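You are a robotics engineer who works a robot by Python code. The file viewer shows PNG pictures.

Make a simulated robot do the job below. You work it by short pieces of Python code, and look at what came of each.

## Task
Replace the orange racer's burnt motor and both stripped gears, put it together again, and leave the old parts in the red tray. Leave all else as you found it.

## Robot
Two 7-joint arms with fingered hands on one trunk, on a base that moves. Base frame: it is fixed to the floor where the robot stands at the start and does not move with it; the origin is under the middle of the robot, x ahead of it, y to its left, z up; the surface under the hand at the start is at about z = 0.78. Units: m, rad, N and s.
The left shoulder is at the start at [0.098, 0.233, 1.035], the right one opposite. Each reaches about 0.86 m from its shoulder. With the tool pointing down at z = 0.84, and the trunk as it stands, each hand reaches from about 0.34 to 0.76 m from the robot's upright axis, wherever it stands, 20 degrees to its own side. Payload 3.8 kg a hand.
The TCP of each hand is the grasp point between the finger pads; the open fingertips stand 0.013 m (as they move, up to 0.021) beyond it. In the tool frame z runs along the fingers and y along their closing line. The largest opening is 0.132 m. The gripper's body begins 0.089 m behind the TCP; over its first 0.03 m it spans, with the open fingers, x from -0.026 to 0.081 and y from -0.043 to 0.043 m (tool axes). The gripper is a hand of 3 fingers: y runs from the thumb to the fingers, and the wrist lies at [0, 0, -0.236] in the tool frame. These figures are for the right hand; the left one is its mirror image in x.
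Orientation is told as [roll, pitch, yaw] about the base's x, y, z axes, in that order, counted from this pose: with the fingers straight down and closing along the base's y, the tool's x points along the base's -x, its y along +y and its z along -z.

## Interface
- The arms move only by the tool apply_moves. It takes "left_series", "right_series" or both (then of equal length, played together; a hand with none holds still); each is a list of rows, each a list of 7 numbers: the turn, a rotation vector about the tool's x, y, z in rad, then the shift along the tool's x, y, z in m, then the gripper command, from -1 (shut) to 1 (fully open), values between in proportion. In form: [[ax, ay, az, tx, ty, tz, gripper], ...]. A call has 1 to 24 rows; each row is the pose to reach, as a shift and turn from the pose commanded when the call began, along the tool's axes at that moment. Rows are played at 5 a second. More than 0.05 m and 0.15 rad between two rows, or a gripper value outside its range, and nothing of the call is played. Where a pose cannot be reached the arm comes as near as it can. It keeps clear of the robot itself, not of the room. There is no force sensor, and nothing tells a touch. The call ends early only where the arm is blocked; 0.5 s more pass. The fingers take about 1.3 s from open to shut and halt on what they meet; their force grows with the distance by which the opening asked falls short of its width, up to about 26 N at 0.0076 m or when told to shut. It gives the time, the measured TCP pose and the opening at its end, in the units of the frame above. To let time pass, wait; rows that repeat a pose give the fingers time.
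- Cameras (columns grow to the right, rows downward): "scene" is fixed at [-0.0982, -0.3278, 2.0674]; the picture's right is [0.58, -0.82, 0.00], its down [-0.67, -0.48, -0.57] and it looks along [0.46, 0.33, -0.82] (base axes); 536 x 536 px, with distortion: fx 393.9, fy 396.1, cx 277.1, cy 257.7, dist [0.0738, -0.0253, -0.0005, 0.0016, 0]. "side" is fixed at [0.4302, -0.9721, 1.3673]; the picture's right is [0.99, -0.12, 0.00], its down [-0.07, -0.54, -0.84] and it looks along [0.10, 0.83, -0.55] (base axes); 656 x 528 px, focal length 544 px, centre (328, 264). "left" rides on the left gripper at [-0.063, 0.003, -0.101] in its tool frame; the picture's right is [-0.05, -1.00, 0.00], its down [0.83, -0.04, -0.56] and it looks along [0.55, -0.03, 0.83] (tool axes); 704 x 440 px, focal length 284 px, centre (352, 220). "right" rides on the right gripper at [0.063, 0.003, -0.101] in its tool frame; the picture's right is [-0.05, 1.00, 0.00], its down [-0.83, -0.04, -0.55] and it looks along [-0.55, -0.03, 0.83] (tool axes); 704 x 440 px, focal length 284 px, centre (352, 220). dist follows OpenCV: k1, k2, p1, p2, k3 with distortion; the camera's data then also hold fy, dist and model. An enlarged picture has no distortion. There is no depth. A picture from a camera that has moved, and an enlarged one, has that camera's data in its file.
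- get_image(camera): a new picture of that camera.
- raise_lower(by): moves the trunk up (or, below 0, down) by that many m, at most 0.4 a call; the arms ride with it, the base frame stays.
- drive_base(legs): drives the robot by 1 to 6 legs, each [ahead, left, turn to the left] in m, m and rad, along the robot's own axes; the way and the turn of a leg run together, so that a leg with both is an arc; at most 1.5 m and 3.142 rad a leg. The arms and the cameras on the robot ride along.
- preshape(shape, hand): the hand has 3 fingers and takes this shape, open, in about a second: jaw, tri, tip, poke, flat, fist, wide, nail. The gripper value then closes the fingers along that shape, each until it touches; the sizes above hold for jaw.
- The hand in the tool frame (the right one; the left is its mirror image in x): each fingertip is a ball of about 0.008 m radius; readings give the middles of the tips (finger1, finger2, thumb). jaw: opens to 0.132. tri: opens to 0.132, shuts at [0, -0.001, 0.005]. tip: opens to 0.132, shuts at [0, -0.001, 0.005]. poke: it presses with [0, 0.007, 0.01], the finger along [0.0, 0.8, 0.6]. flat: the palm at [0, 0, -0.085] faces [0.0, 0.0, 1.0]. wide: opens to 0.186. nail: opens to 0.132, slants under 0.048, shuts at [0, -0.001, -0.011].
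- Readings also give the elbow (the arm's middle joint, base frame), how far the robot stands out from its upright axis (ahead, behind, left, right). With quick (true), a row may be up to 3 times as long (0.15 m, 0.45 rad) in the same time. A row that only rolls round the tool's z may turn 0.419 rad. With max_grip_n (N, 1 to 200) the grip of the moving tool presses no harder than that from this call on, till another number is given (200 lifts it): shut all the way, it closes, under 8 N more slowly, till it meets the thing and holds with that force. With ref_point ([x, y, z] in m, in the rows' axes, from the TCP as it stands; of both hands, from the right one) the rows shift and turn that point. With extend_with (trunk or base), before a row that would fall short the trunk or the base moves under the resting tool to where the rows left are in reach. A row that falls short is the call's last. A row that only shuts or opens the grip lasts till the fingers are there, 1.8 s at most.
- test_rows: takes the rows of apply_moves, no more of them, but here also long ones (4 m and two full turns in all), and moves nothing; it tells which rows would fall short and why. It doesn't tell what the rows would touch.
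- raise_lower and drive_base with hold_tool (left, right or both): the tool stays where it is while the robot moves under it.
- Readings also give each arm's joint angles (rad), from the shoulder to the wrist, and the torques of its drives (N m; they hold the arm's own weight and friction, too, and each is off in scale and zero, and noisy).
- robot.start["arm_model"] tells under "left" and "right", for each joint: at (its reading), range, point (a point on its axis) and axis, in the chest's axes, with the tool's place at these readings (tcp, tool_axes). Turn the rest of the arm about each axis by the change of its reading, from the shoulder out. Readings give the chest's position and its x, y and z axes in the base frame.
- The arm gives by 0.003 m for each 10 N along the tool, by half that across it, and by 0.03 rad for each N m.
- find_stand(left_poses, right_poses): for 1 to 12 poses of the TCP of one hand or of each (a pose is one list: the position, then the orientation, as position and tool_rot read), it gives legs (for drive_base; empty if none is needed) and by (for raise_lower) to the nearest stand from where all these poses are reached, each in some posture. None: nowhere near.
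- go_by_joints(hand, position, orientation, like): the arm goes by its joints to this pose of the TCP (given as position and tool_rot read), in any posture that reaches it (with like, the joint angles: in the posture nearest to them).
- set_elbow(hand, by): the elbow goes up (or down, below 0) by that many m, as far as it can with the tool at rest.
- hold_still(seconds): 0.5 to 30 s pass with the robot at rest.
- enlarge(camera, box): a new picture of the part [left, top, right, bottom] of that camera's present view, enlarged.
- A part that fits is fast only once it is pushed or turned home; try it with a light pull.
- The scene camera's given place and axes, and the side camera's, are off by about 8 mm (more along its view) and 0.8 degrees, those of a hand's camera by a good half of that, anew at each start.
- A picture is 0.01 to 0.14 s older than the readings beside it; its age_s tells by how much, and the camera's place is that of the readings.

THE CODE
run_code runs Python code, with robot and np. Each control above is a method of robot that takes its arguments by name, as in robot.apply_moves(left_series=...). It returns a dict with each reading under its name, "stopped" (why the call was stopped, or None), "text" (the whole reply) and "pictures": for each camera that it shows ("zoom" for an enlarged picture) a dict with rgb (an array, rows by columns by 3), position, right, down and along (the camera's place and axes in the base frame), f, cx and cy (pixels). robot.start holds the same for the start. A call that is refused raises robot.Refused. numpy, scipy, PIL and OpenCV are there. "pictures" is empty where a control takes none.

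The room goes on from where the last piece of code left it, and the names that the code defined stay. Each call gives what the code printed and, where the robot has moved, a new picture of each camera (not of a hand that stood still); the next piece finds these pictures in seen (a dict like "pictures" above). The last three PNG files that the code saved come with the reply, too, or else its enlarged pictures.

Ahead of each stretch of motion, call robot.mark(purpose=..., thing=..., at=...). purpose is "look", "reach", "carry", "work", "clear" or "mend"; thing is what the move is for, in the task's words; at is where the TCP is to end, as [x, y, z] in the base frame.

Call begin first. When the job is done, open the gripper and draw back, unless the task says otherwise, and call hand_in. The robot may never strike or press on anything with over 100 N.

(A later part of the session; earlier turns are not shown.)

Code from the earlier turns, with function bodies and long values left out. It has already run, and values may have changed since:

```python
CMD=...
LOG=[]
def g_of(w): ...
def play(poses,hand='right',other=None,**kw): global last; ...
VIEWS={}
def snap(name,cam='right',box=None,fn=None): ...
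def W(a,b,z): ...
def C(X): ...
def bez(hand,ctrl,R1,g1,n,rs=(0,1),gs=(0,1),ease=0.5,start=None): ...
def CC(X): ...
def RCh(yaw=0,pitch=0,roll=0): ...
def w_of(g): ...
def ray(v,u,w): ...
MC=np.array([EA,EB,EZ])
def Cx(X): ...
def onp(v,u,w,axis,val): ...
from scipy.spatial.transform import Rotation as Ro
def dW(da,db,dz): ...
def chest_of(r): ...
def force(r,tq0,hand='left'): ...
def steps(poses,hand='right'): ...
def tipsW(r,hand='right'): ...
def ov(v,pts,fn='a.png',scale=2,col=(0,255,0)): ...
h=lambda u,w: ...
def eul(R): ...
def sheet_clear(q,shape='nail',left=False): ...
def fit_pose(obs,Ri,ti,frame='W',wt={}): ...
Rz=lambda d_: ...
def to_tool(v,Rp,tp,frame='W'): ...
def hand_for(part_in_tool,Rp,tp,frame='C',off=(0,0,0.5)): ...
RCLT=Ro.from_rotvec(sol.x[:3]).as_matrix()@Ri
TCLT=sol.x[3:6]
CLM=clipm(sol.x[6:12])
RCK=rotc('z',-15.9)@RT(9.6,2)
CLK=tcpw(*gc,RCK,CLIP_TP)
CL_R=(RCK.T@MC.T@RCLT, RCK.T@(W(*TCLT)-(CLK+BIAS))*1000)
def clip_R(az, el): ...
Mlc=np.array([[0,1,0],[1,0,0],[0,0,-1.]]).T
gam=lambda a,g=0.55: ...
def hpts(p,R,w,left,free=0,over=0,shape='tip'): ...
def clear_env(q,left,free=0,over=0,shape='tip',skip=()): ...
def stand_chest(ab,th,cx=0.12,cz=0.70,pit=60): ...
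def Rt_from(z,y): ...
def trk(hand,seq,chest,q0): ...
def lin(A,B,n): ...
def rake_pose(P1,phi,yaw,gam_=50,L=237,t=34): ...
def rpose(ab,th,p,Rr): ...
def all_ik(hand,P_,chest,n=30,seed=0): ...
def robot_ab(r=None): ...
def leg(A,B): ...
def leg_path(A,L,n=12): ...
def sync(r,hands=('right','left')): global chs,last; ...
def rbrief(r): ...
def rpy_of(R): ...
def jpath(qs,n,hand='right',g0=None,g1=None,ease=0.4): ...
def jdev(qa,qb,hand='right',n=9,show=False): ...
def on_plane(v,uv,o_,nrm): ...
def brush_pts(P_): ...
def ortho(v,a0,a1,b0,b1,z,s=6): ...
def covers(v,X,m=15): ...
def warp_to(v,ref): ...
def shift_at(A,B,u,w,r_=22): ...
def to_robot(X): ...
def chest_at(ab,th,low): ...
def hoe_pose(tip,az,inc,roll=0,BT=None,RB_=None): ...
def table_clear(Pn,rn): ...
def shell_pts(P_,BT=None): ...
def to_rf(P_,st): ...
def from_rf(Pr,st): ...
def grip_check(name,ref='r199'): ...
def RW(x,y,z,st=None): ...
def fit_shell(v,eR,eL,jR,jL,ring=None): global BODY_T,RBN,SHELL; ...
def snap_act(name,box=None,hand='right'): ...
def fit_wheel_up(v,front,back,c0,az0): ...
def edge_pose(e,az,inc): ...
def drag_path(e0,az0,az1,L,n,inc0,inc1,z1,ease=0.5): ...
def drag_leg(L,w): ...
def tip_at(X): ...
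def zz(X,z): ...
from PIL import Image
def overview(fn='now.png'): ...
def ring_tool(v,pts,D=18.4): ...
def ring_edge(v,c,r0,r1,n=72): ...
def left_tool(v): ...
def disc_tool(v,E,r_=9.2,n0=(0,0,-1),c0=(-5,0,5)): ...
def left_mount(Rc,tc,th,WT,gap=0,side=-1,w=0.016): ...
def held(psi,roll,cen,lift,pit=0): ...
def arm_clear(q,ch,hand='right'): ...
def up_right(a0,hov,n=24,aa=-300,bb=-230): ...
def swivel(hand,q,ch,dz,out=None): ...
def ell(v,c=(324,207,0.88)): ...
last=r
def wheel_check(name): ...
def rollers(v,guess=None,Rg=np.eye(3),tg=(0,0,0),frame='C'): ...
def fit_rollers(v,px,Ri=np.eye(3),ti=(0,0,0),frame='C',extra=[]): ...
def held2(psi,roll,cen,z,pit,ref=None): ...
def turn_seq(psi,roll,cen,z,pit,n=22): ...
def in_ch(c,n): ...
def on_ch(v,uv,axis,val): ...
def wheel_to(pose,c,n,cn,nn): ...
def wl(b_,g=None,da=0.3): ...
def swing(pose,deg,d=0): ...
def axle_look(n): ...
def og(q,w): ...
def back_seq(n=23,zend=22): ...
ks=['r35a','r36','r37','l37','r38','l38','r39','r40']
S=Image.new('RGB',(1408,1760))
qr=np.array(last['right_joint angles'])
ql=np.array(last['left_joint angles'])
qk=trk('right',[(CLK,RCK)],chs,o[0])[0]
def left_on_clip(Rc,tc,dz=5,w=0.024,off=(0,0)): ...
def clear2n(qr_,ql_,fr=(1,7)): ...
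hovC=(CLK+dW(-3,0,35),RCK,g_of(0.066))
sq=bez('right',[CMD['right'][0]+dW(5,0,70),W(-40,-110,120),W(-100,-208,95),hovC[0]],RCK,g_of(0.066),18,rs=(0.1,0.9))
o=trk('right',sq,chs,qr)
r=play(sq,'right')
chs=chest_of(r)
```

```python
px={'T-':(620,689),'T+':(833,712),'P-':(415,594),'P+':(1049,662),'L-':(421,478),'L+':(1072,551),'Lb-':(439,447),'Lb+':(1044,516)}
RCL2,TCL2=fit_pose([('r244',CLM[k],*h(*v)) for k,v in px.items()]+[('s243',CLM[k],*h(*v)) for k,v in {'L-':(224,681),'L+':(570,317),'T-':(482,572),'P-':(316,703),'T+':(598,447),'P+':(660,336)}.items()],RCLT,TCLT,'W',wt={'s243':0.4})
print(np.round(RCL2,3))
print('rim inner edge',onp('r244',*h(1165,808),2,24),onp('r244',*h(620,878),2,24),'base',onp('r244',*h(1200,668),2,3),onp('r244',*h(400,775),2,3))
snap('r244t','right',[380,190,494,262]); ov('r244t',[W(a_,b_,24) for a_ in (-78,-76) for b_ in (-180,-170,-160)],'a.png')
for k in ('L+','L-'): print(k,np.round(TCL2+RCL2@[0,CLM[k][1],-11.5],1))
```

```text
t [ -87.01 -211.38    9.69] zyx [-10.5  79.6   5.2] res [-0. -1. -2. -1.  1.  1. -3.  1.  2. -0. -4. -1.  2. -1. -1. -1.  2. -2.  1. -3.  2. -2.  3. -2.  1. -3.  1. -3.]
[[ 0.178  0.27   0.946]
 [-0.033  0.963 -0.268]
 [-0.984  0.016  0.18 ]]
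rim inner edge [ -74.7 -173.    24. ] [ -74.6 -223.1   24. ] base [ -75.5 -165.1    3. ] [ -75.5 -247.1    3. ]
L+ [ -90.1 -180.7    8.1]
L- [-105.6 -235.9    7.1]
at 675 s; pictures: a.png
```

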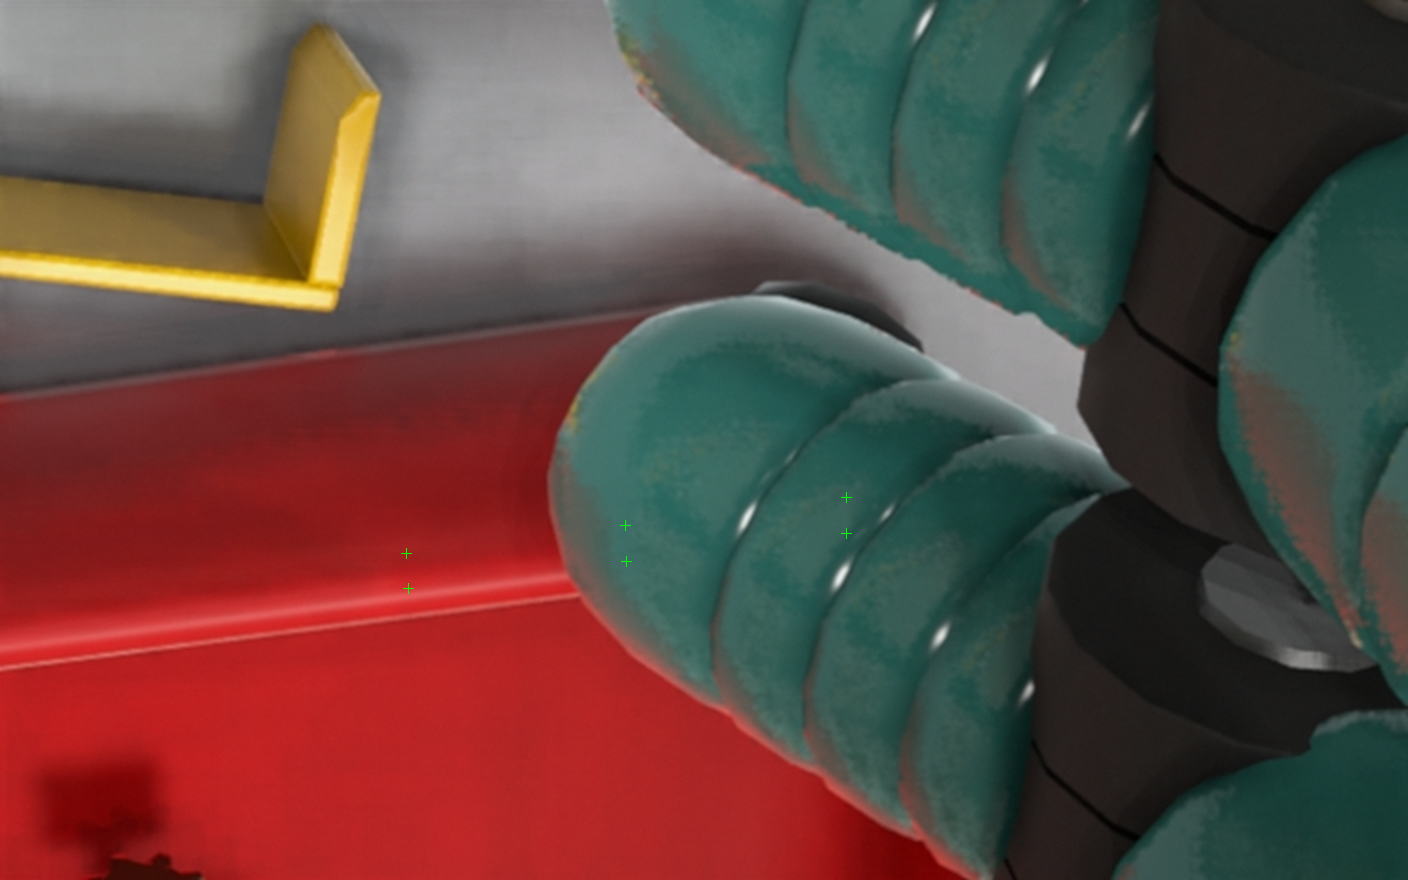

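```python
pk,Rk=hand_for(CL_R,RCL2,TCL2,'W',off=(0,0,0)); print(C(pk),eul(Rk))
Rk=RCh(-6.4,1.9,0.3); ball=np.array([-6.1,-0.5,4.5])/1000; cpin=TCL2+RCL2@[0,0,-12.9]; cpin[2]=10.2; pk=W(*cpin)-Rk@ball; print(C(pk),np.round(cpin,1))
for t_ in last['right_fingertips']: print(np.round(RCL2.T@(Cx(pk+Rk@np.array(t_))-TCL2),1),np.round(Cx(pk+Rk@np.array(t_)),1))
tqR=np.array(last['right_joint torques'])
r=play([(pk+dW(da,0,dz),Rk,g_of(0.066)) for da,dz in ((-2.5,28),(-2,19),(-1.2,11),(-0.5,5),(0,1.5),(0,0))],'right'); print(tipsW(r),force(r,tqR,'right'))
snap('r245','right',[240,130,464,270]); ov('r245',[W(*(TCL2+RCL2@np.array(v,float))) for v in CLM.values()],'a.png')
```

```text
[-105.7 -207.    14.3] [-6.2  0.8  0.9]
[-105.1 -206.8   14.9] [ -99.2 -207.9   10.2]
[ -6.8  36.7 -36.2] [-112.5 -166.1   10.5]
[ -2.2  39.9 -13.3] [ -89.2 -169.3   10.1]
[ -4.2 -42.  -10.9] [-109.4 -248.8   11.1]
t 676.7 right pos [ 0.37  -0.317  0.795] err mm [ 1.2 -0.6 -0. ] rot err mrad [ 4.  1. -2.] w 0.0647 stopped None
[array([-111.2, -166.3,   10.6]), array([ -87.9, -169.5,   10.2]), array([-108.2, -249. ,   11. ])] [-2.6 -1.9  1.2]
at 677 s; pictures: scene, right, side, a.png
```

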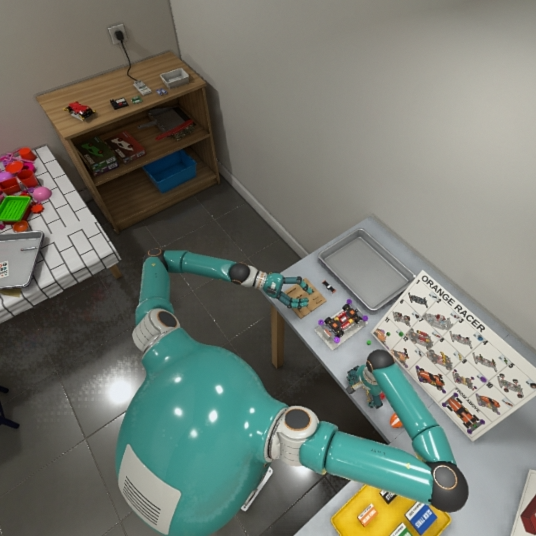

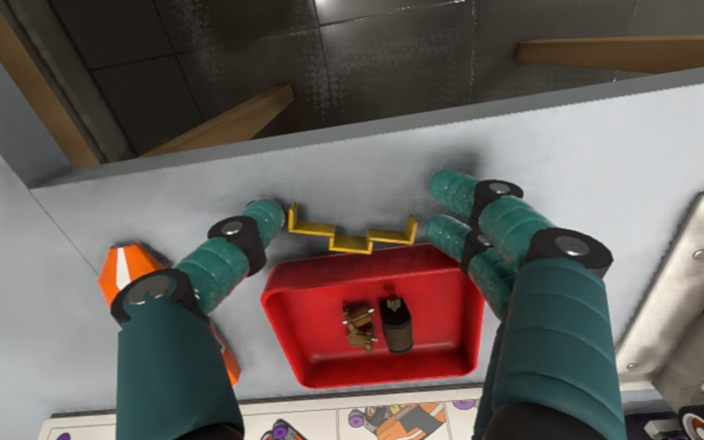

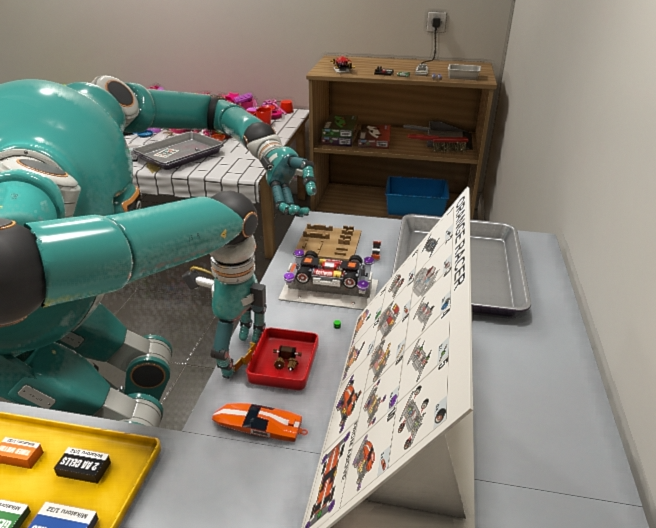

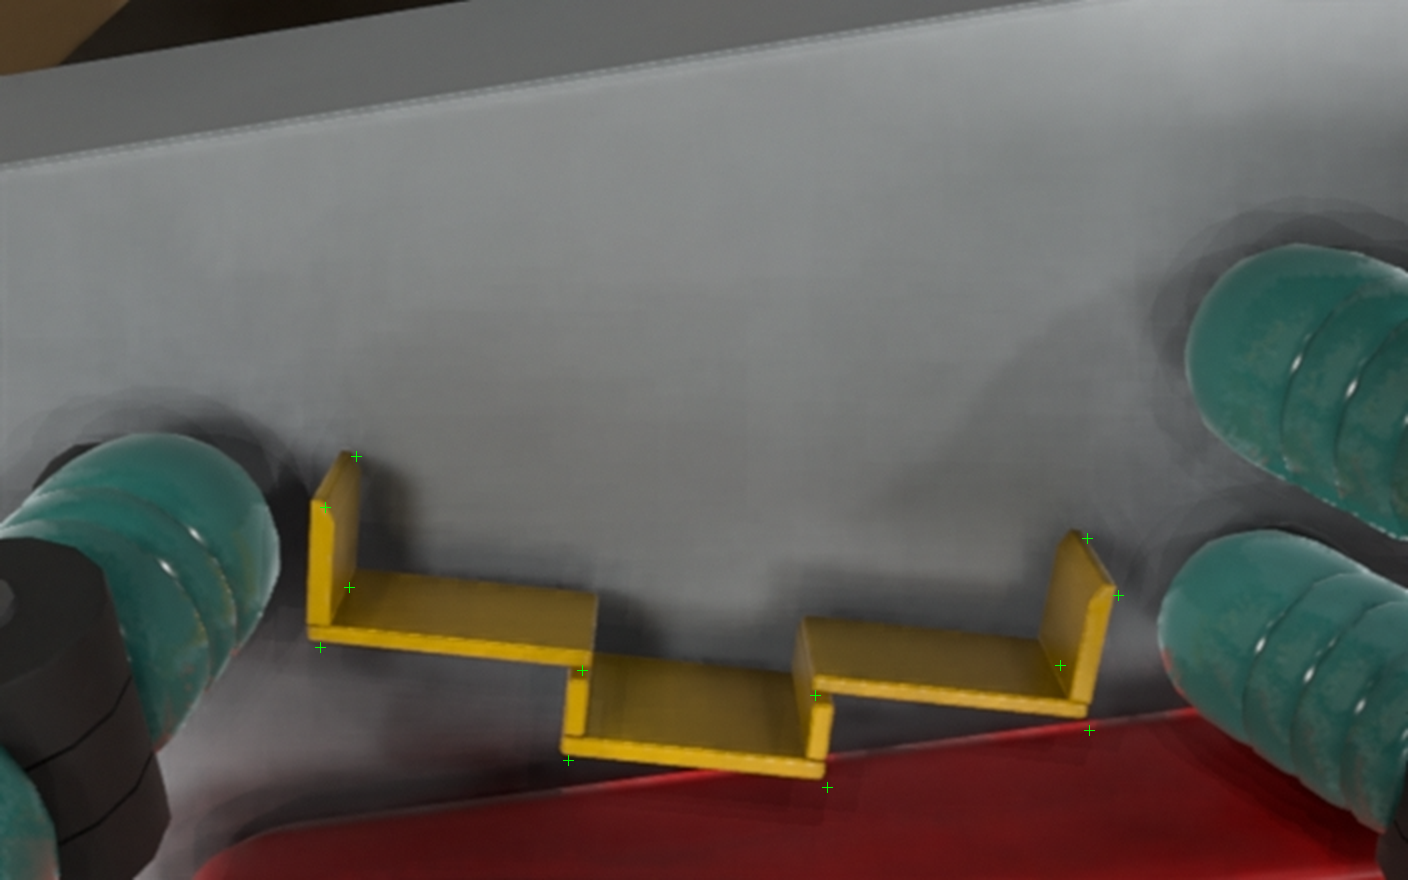

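```python
pk2=pk+dW(-0.3,-0.3,-0.9)
r=play([(pk2,Rk,g_of(0.066)),(pk2,Rk,g_of(0.047))],'right',max_grip_n=12); print(r['right_fingertips'],tipsW(r))
robot.mark(purpose='carry',thing='yellow clip, to the left hand to turn it upright',at=[float(x) for x in W(-50,-60,140)])
r=play([(pk2+dW(da,0,dz),Rk,g_of(0.047)) for da,dz in ((-0.3,3),(-1,8),(-2,15),(-3,23),(-3,30))],'right'); print(r['right_fingertips'])
snap('r246','right',[240,130,464,270]); gam(VIEWS['r246']['rgb'],0.7).resize((1408,880),Image.LANCZOS).save('a.png')
```

```text
t 678.0 right pos [ 0.37  -0.317  0.795] err mm [ 1.5 -0.1  0.7] rot err mrad [ 5.  0. -2.] w 0.0498 stopped None
[[0.0122, 0.028, 0.0041], [-0.0124, 0.0381, 0.0045], [-0.0003, -0.0327, 0.0046]] [array([-113. , -177.5,   11.2]), array([ -87.5, -170.2,   10. ]), array([-107.3, -239.2,    9.9])]
t 679.5 right pos [ 0.364 -0.316  0.824] err mm [-1.5 -0.7 -0.2] rot err mrad [3. 5. 2.] w 0.0479 stopped None
[[0.0125, 0.0252, 0.0041], [-0.0124, 0.0381, 0.0045], [-0.0003, -0.0327, 0.0046]]
at 679 s; pictures: scene, right, side, a.png
```

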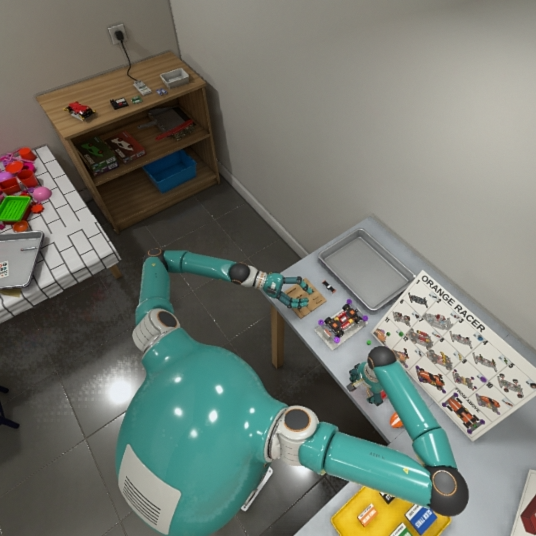

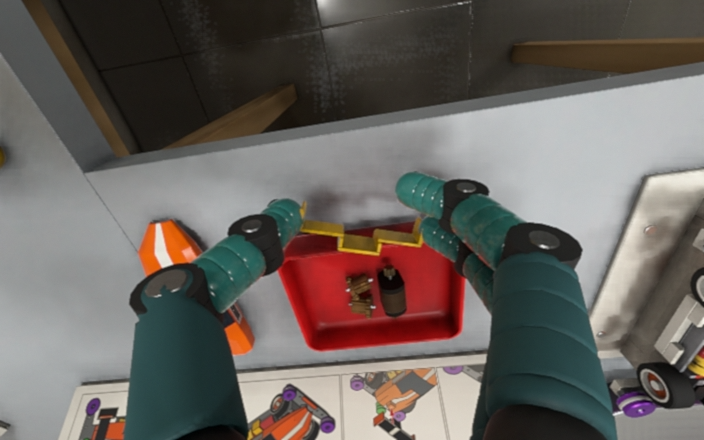

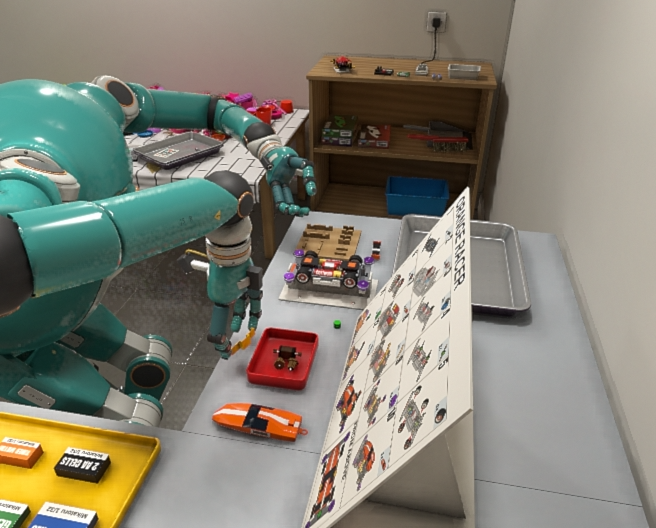

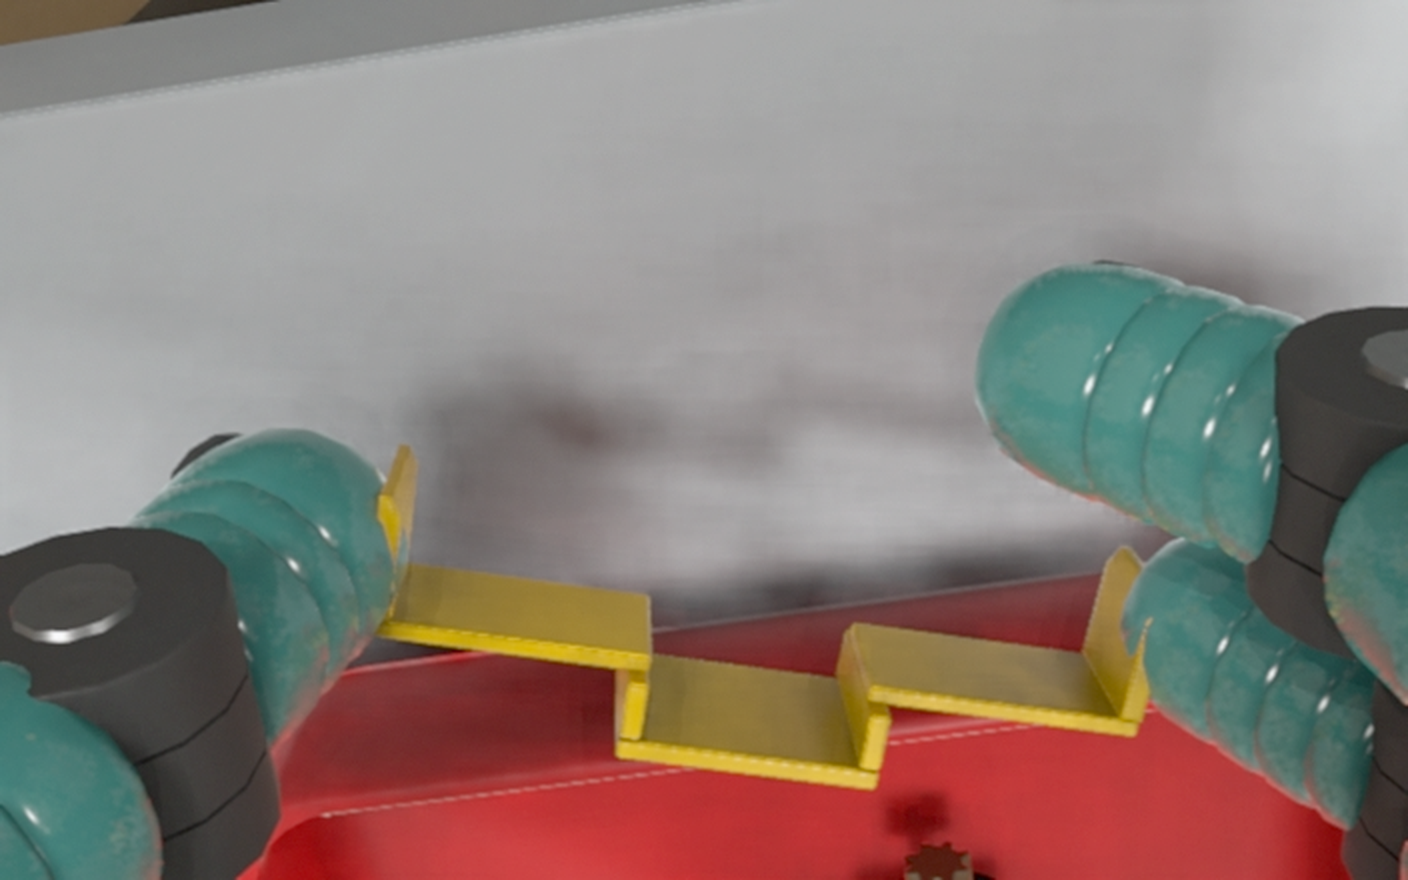

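```python
px={'T-':(616,756),'T+':(877,788),'P-':(376,634),'P+':(1137,737),'L-':(377,493),'Lb-':(400,445),'Lb+':(1126,545)}
Rh_,th_=fit_pose([('r246',CLM[k],*h(*v)) for k,v in px.items()],RCL2,TCL2+[-3,3,30],'W'); CL_R=to_tool('r246',Rh_,th_); print(np.round(CL_R[0],3),np.round(CL_R[1],1))
for t_ in last['right_fingertips']: print(np.round(CL_R[0].T@(np.array(t_)*1000-CL_R[1]),1))
qr=np.array(last['right_joint angles']); ql=np.array(last['left_joint angles'])
for az,el,pos in ((90,35,(-30,-30,140)),(100,35,(-30,-30,140)),(110,35,(-30,-30,140)),(100,25,(-30,-30,140)),(120,30,(-30,-30,140))):
    Rc=clip_R(az,el); pr=hand_for(CL_R,Rc,pos,'W')+(CMD['right'][2],); pl=left_on_clip(Rc,pos)
    sq=bez('right',[CMD['right'][0]+dW(30,20,60),pr[0]+dW(10,-60,0),pr[0]],pr[1],None,18,rs=(0.1,1))
    o=trk('right',sq,chs,qr); ol=trk('left',lin(CMD['left'],pl,14),chs,ql)
    print(az,el,'R',np.round(o[0],2),o[1:3],o[4],'| L',np.round(ol[0],2),ol[1:3],ol[4],clear2n(pr,pl),'env',min(clear_env(s,False)[0][1] for s in sq),min(sheet_clear(s,'tip') for s in sq),steps(sq)[1].round(2))
```

```text
t [ -90.4  -208.35   39.48] zyx [-22.5  78.2  -4.2] res [ 1. -0. -0. -0. -4.  1. -1. -1.  3. -0.  1.  0.  1.  0.]
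[[-0.23  -0.21  -0.95 ]
 [-0.059  0.978 -0.202]
 [ 0.971  0.01  -0.237]] [-18.1   0.7   3.9]
[ -8.3  17.5 -34.1]
[ -3.   35.4 -13.1]
[ -1.5 -36.4 -10.4]
90 35 R [ 1.71  1.45 -0.8   2.    1.87 -1.45 -2.04] (0.15, 0.0) [-126. -404.  282.] | L [ 1.84  0.59 -0.94  1.45 -1.18  1.09 -0.75] (0.33, 0.0) [-234.  366.  201.] (17.0, 15, 0) env 15.7 104.6 0.12
100 35 R [ 1.72  1.42 -0.81  1.93  1.91 -1.49 -2.25] (0.15, 0.0) [-120. -396.  278.] | L [ 1.86  0.67 -1.02  1.62 -1.31  0.91 -0.49] (0.32, 0.0) [-243.  388.  212.] (17.0, 15, 0) env 15.7 101.4 0.13
110 35 R [ 1.74  1.37 -0.82  1.85  1.95 -1.55 -2.45] (0.15, 0.0) [-112. -385.  275.] | L [ 1.89  0.73 -1.09  1.76 -1.53  0.78 -0.14] (0.32, 0.0) [-248.  401.  226.] (17.0, 15, 0) env 15.8 98.8 0.14
100 25 R [ 1.84  1.32 -0.87  1.9   1.83 -1.67 -2.16] (0.15, 0.0) [-101. -364.  284.] | L [ 1.73  0.67 -0.95  1.65 -1.25  0.8  -0.61] (0.32, 0.0) [-257.  398.  174.] (16.9, 15, 0) env 15.7 103.1 0.13
120 30 R [ 1.8   1.3  -0.85  1.79  1.91 -1.68 -2.58] (0.15, 0.0) [ -98. -360.  276.] | L [ 1.83  0.75 -1.09  1.91 -1.91  0.71  0.28] (0.31, 0.0) [-256.  411.  211.] (17.0, 15, 0) env 15.8 98.0 0.15
at 679 s; pictures: none, as the robot has not moved
```

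```python
HOc=clip_R(110,35); HOp=np.array([-30,-45,135.]); pr=hand_for(CL_R,HOc,HOp,'W',off=(0,0,0))+(CMD['right'][2],)
sq=bez('right',[CMD['right'][0]+dW(30,20,60),pr[0]+dW(10,-60,0),pr[0]],pr[1],None,20,rs=(0.08,1)); print(steps(sq))
Pn,rn=hpts(CMD['left'][0],CMD['left'][1],132,True); print('left open clearance',clear_env((CMD['left'][0],CMD['left'][1],1.0),True))
r=robot.preshape(shape='nail',hand='left'); CMD['left'][2]=1.0; last=r
pl=left_on_clip(HOc,HOp,-35,0.026)
sl=bez('left',[left_on_clip(HOc,HOp,-110)[0],pl[0]],pl[1],pl[2],20,gs=(0,0.6)); print(steps(sl,'left'),min(clear2n(a,b)[0] for a,b in zip(sq,sl)),min(clear_env(s,True,0,0,'nail')[0][1] for s in sl),trk('left',sl,chs,ql)[:3])
r=play(sq,'right',other=sl); chs=chest_of(r); rbrief(r); print(r['left_fingertips'],r['right_fingertips'])
snap('r247','right',[240,130,464,270]); snap('l247','left',[256,110,448,230])
S=Image.new('RGB',(1408,1760)); S.paste(gam(VIEWS['r247']['rgb'],0.7).resize((1408,880),Image.LANCZOS),(0,0)); S.paste(gam(VIEWS['l247']['rgb'],0.7).resize((1408,880),Image.LANCZOS),(0,880)); S.save('a.png')
```

```text
(np.float64(0.012931167376898249), np.float64(0.12299100813185652))
left open clearance [('rack', 29.6), ('table', 45.6), ('roller', 56.9)]
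(np.float64(0.009881692517135976), np.float64(0.03755947090395498)) 48.6 36.1 (array([ 1.9  ,  0.786, -1.06 ,  1.818, -1.495,  0.805, -0.122]), 0.3, 0.0)
t 685.1 right pos [ 0.493 -0.201  0.911] err mm [-0.4  1.2 -0.8] rot err mrad [-2.  4. -1.] w 0.0486 stopped None
t 685.1 stopped None robot [-551.7  -14.8   17.5] out [0.567, 0.282, 0.385, 0.56] trunk [-0.329, 0.152] chest [0.0534, -0.0013, 1.0313] [ 0.862  0.001 -0.507]
  right [-20.4 -59.2 131.4] elbow [-125.4 -400.   303.8] q [1.854, 1.471, -1.021, 1.873, 2.019, -1.454, -2.517] w 0.0486
  left [-38.8 -19.9 155.1] elbow [-254.8  415.2  238.8] q [1.913, 0.789, -1.08, 1.817, -1.487, 0.789, -0.126] w 0.0257
[[-0.0125, 0.0205, -0.0112], [0.0123, 0.0206, -0.0096], [0.0, -0.0215, -0.0126]] [[0.0122, 0.0263, 0.004], [-0.0112, 0.0365, 0.0048], [0.0004, -0.0335, 0.004]]
at 685 s; pictures: scene, right, left, side, a.png
```

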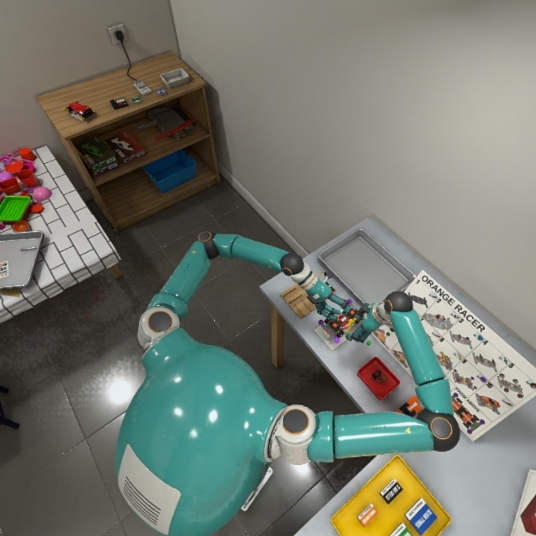

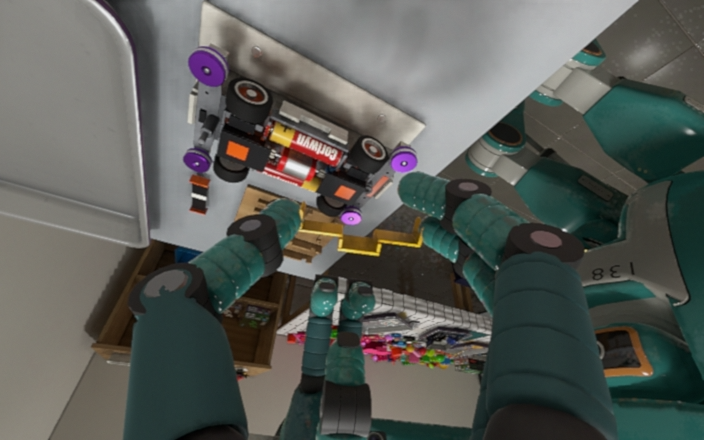

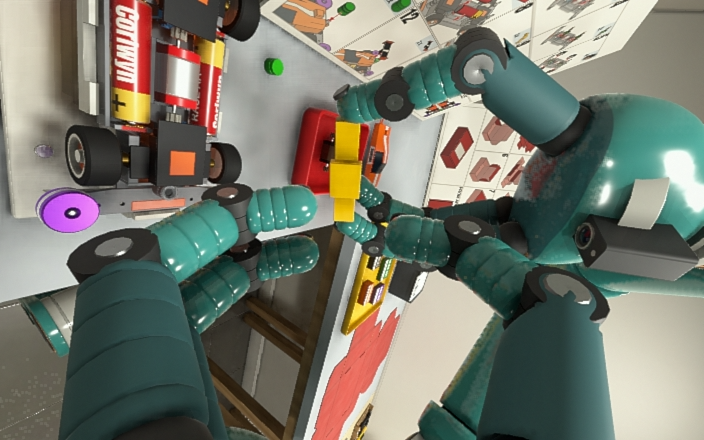

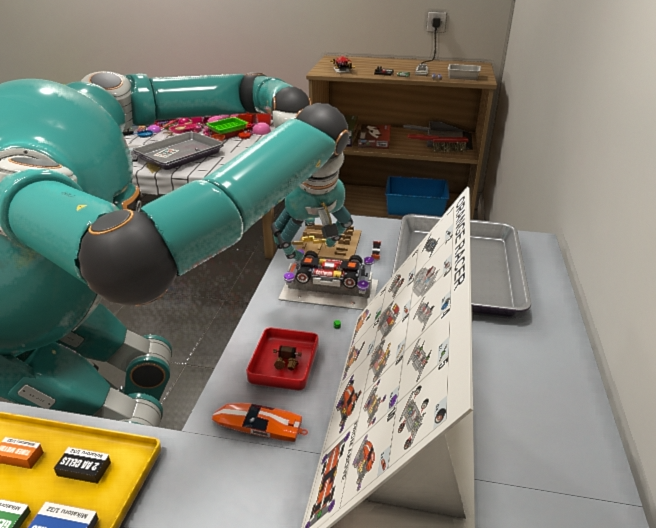

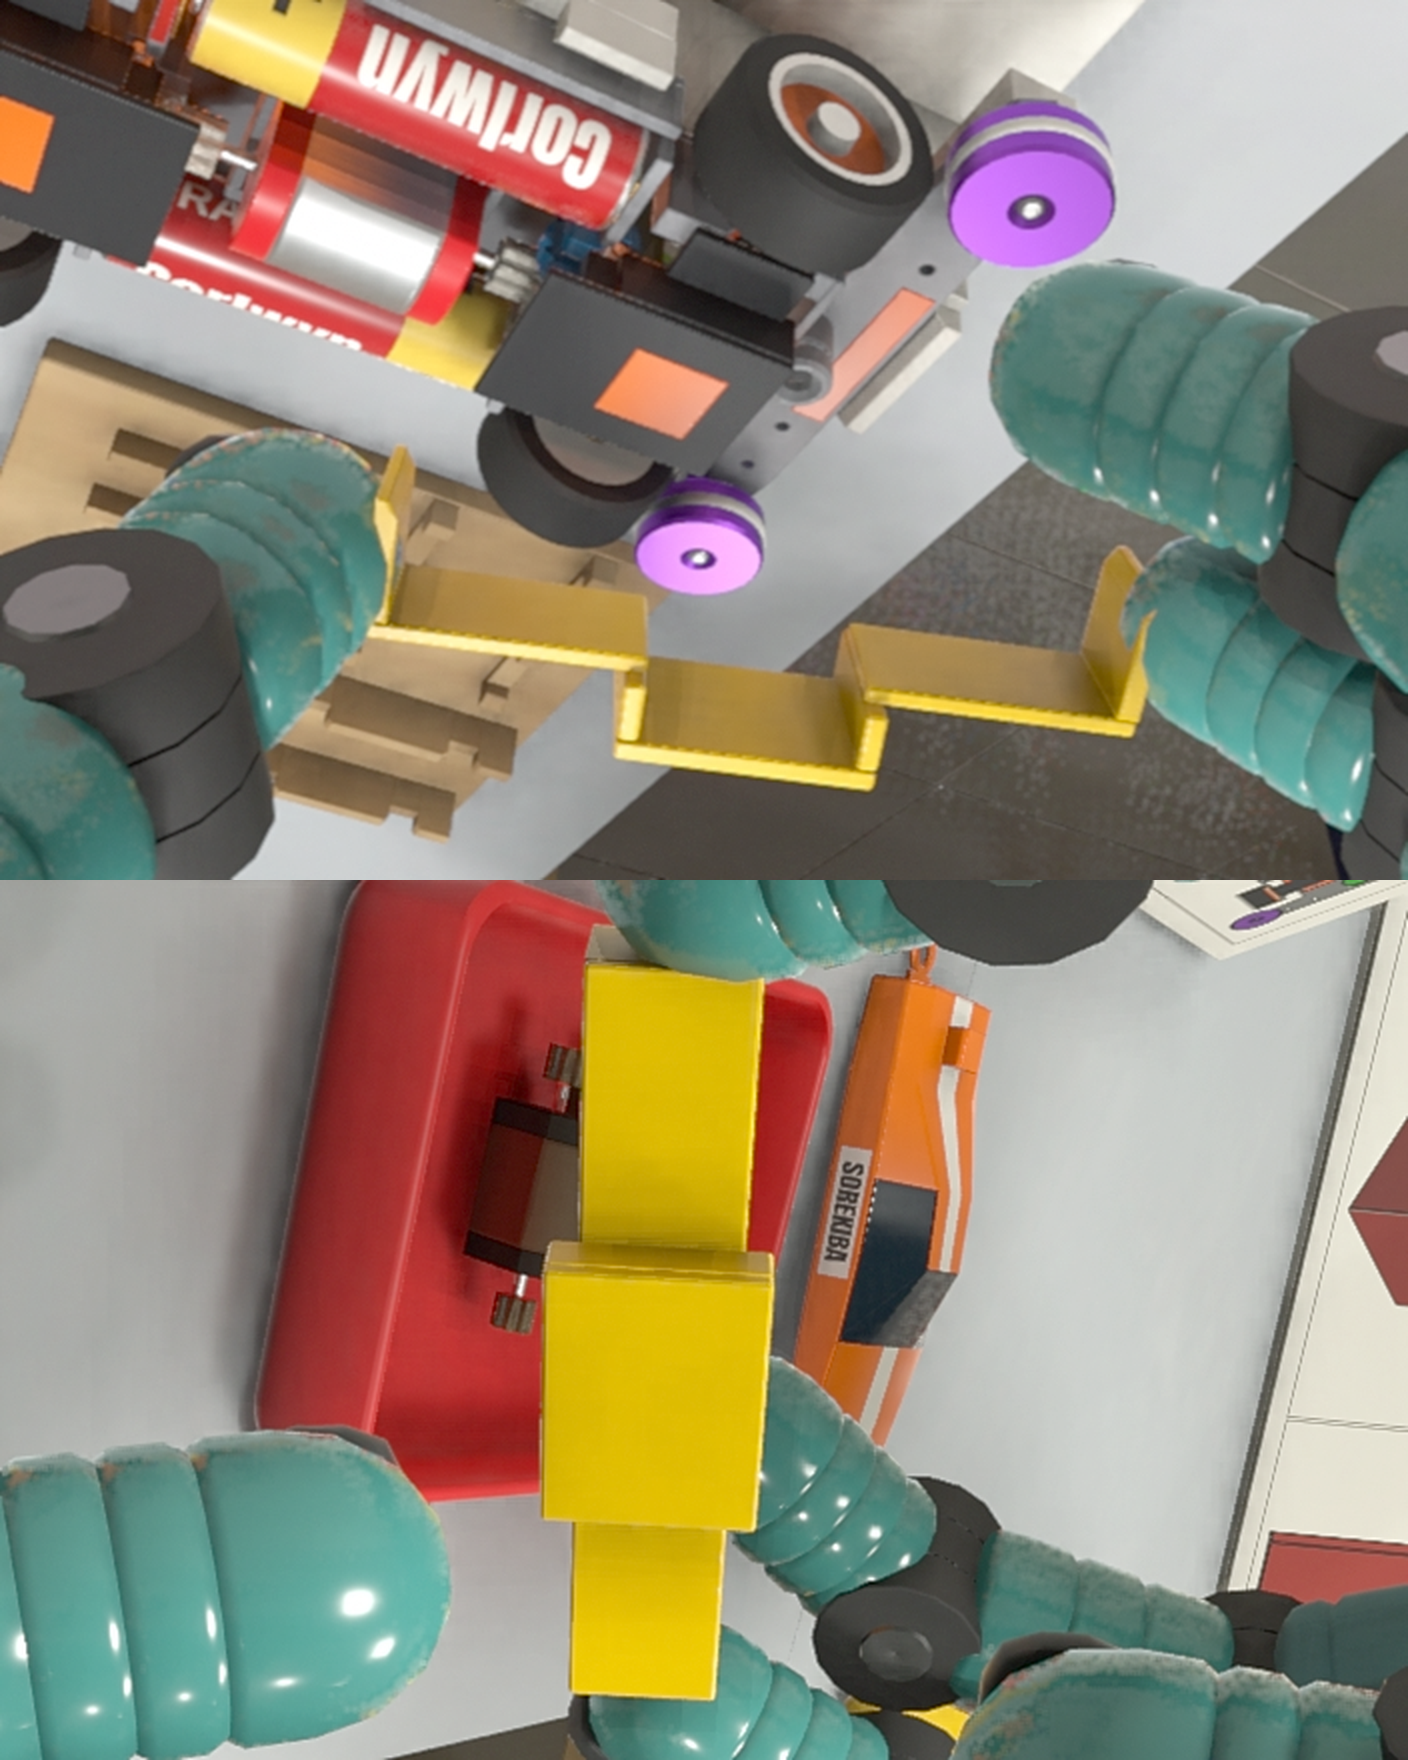

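```python
px={'Tb-':(545,1270),'T-':(774,1283),'Tb+':(541,1518),'T+':(756,1531),'Pb-':(586,964),'Pb+':(570,1692),'P+':(715,1699)}
Rl_,tl_=fit_pose([('l247',CLM[k],*h(v[0],v[1]-880)) for k,v in px.items()],HOc,HOp,'W')
px={'T-':(614,757),'T+':(874,790),'P-':(371,636),'P+':(1133,738),'L-':(374,495),'Lb-':(398,446),'Lb+':(1123,546)}
Rr_,tr_=fit_pose([('r247',CLM[k],*h(*v)) for k,v in px.items()],HOc,HOp,'W')
print('left-cam vs right-cam, clip frame',np.round(Rr_.T@(tl_-tr_),2),np.round(np.degrees(Ro.from_matrix(Rr_.T@Rl_).as_rotvec()),1))
pa,Ra=left_tool('l247'); print('clip in left tool',np.round(Ra.T@(W(*tl_)-pa)*1000,2),np.round(Ra.T@MC.T@Rl_,3))
snap('r247n','right',[285,262,399,334]); tp=[Cx(pa+Ra@np.array(t_)) for t_ in last['left_fingertips']]
ov('r247n',[W(*t_) for t_ in tp]+[pa+Ra@np.array(v)/1000 for v in ((0,-16.6,-2),(12.2,16.6,-2),(-12.2,16.6,-2))],'a.png')
snap('s247','side',[285,205,365,269],'b.png')
```

```text
t [-28.82 -43.02 132.06] zyx [109.4  57.   -0.1] res [-1. -0.  0. -0. -0.  0.  0. -0.  0.  0.  0. -0. -0.  0.]
t [-29.84 -44.8  135.04] zyx [109.8  55.3  -0.1] res [ 0.  0. -1. -0. -3.  1. -1. -1.  3. -0.  0.  0.  1.  0.]
left-cam vs right-cam, clip frame [ 3.2  -1.56 -0.61] [ 0.4  1.7 -0.2]
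clip in left tool [-1.03  1.79 33.98] [[-0.002  1.    -0.005]
 [ 0.999  0.002  0.036]
 [ 0.036 -0.005 -0.999]]
at 685 s; pictures: a.png, b.png
```

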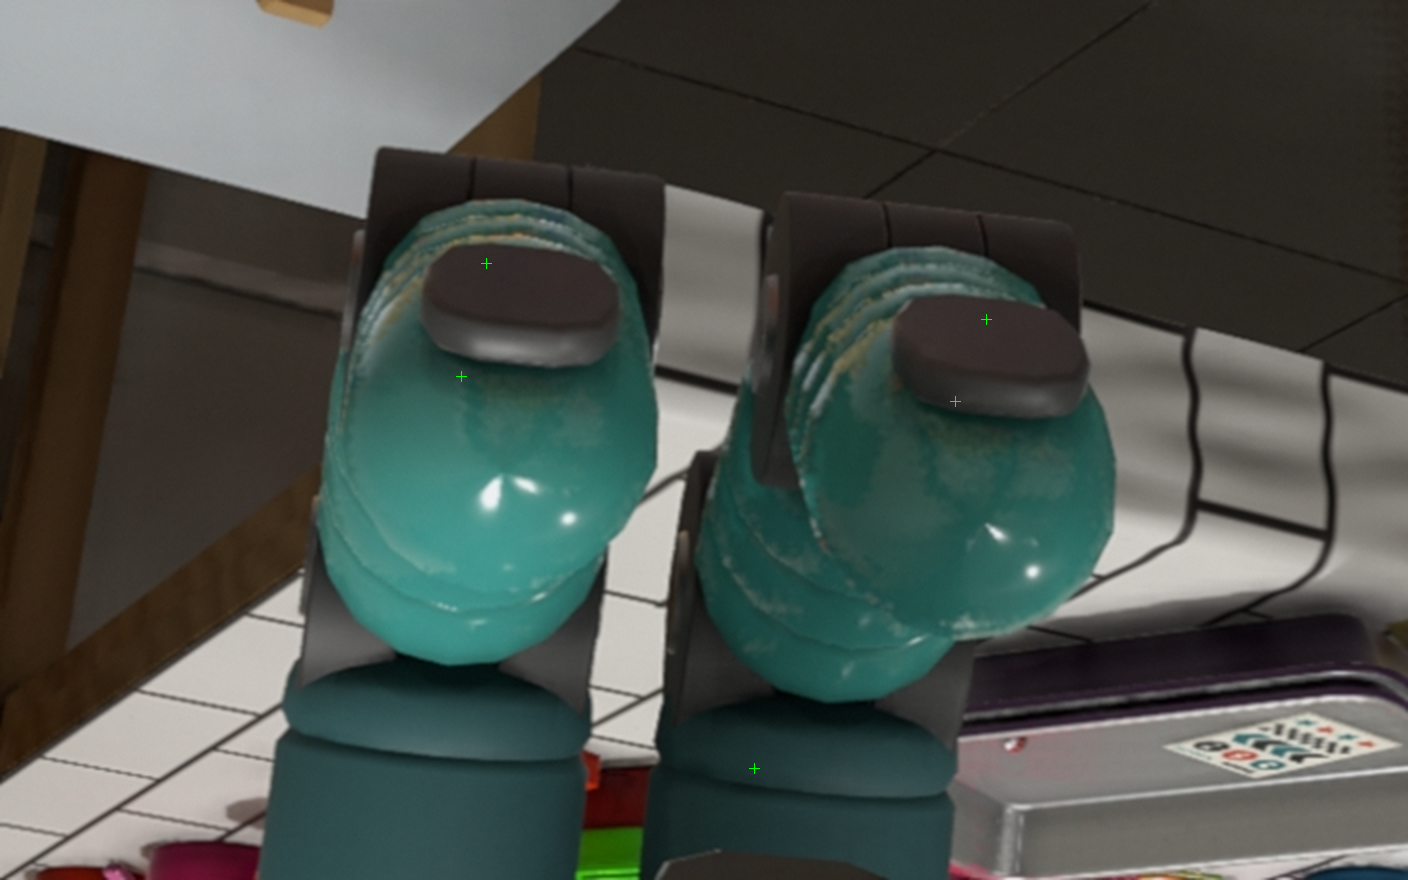

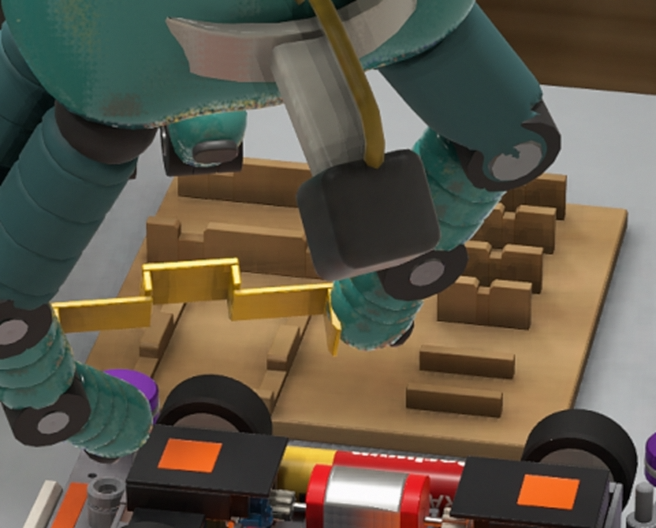

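```python
def on_tool(v,uv,axis,val):
    pa,Ra=left_tool(v); o,d=ray(v,*uv); o=Ra.T@(o-pa)*1000; d=Ra.T@d; return np.round(o+d*(val-o[axis])/d[axis],1)
snap('l247n','left',[270,170,334,210]); snap('l247t','left',[376,200,440,240])
S=Image.new('RGB',(1408,440)); S.paste(gam(VIEWS['l247n']['rgb'],0.7),(0,0)); S.paste(gam(VIEWS['l247t']['rgb'],0.7),(704,0)); S.save('a.png')
for uv in ((280,1428),(352,1428),(385,1442),(395,1462)): print(on_tool('l247',h(uv[0],uv[1]-880),0,-17.2),on_tool('l247',h(uv[0],uv[1]-880),0,-15.5))
for uv in ((985,1700),(1005,1650),(1060,1632),(1110,1650)): print(on_tool('l247',h(uv[0],uv[1]-880),0,-5),on_tool('l247',h(uv[0],uv[1]-880),0,-3.3))
print('ball tip',on_tool('l247',h(450,1585-880),0,-12.4))
ks=[k for k in VIEWS if k[0] in 'lr' and any(k[1:].startswith(str(n)) for n in range(138,160))]; print(ks)
```

```text
[-17.2  21.4  -4. ] [-15.5  22.   -0.7]
[-17.2  17.8  -3.7] [-15.5  18.3  -0.3]
[-17.2  16.   -5.2] [-15.5  16.4  -1.8]
[-17.2  15.2  -7.3] [-15.5  15.6  -4. ]
[ -5.  -15.8  -8.7] [ -3.3 -16.4  -6.1]
[ -5.  -17.6  -3.6] [ -3.3 -18.2  -0.9]
[ -5.  -21.   -1.5] [ -3.3 -21.7   1.3]
[ -5.  -23.6  -3.2] [ -3.3 -24.3  -0.5]
ball tip [-12.4  12.3 -11.1]
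['r138', 'l138', 'l139', 'l140', 'l141', 'l142', 'l142r', 'l143', 'l143z', 'l144', 'r145', 'l145', 'r145b', 'r146', 'l146', 'r147', 'l147', 'r148', 'l148', 'r150', 'r151', 'r151b', 'r152', 'r153', 'r153b', 'r154', 'r156', 'l156', 'r156f', 'r156w', 'r156x', 'l156a', 'l156b', 'r156y', 'l157a', 'l158', 'r159', 'l159']
at 685 s; pictures: a.png
```

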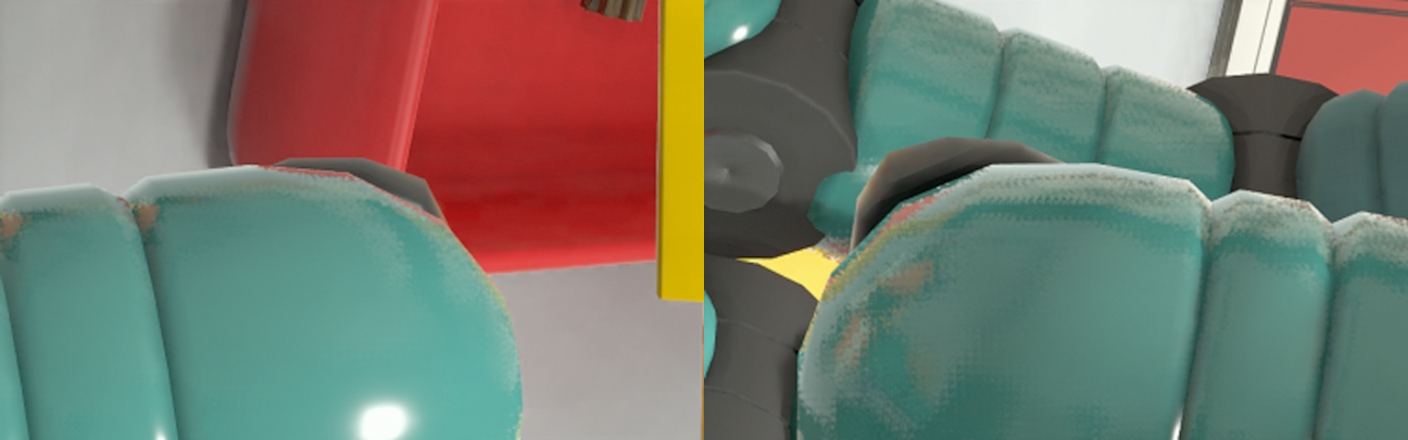

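```python
p0_,R0_,g0_=CMD['left']; Rn_=R0_@Ro.from_rotvec([0.02,0,0]).as_matrix(); pn_=p0_+R0_@np.array([-1.03,1.79,33.98])/1000-Rn_@np.array([0,-0.4,-6.4])/1000
robot.mark(purpose='reach',thing='yellow clip, by its raised middle',at=[float(x) for x in pn_])
r=play(bez('left',[pn_],Rn_,g_of(0.018),6),'left'); print(r['left_fingertips'])
def clip_look(n,rb=(290,195,404,267),lb=(290,165,418,245)):
    snap('r'+n,'right',list(rb)); snap('l'+n,'left',list(lb))
    S=Image.new('RGB',(1408,1760)); S.paste(gam(VIEWS['r'+n]['rgb'],0.7).resize((1408,880),Image.LANCZOS),(0,0)); S.paste(gam(VIEWS['l'+n]['rgb'],0.7).resize((1408,880),Image.LANCZOS),(0,880)); S.save('a.png')
clip_look('248',(300,215,414,287),(270,150,446,260))
```

```text
t 686.8 left pos [ 0.489 -0.189  0.909] err mm [-0.5 -1.  -0.7] rot err mrad [ 0. -4. -1.] w 0.0188 stopped None
[[-0.0124, 0.0169, -0.012], [0.0115, 0.0159, -0.0115], [0.0006, -0.0172, -0.0138]]
at 687 s; pictures: scene, left, side, a.png
```

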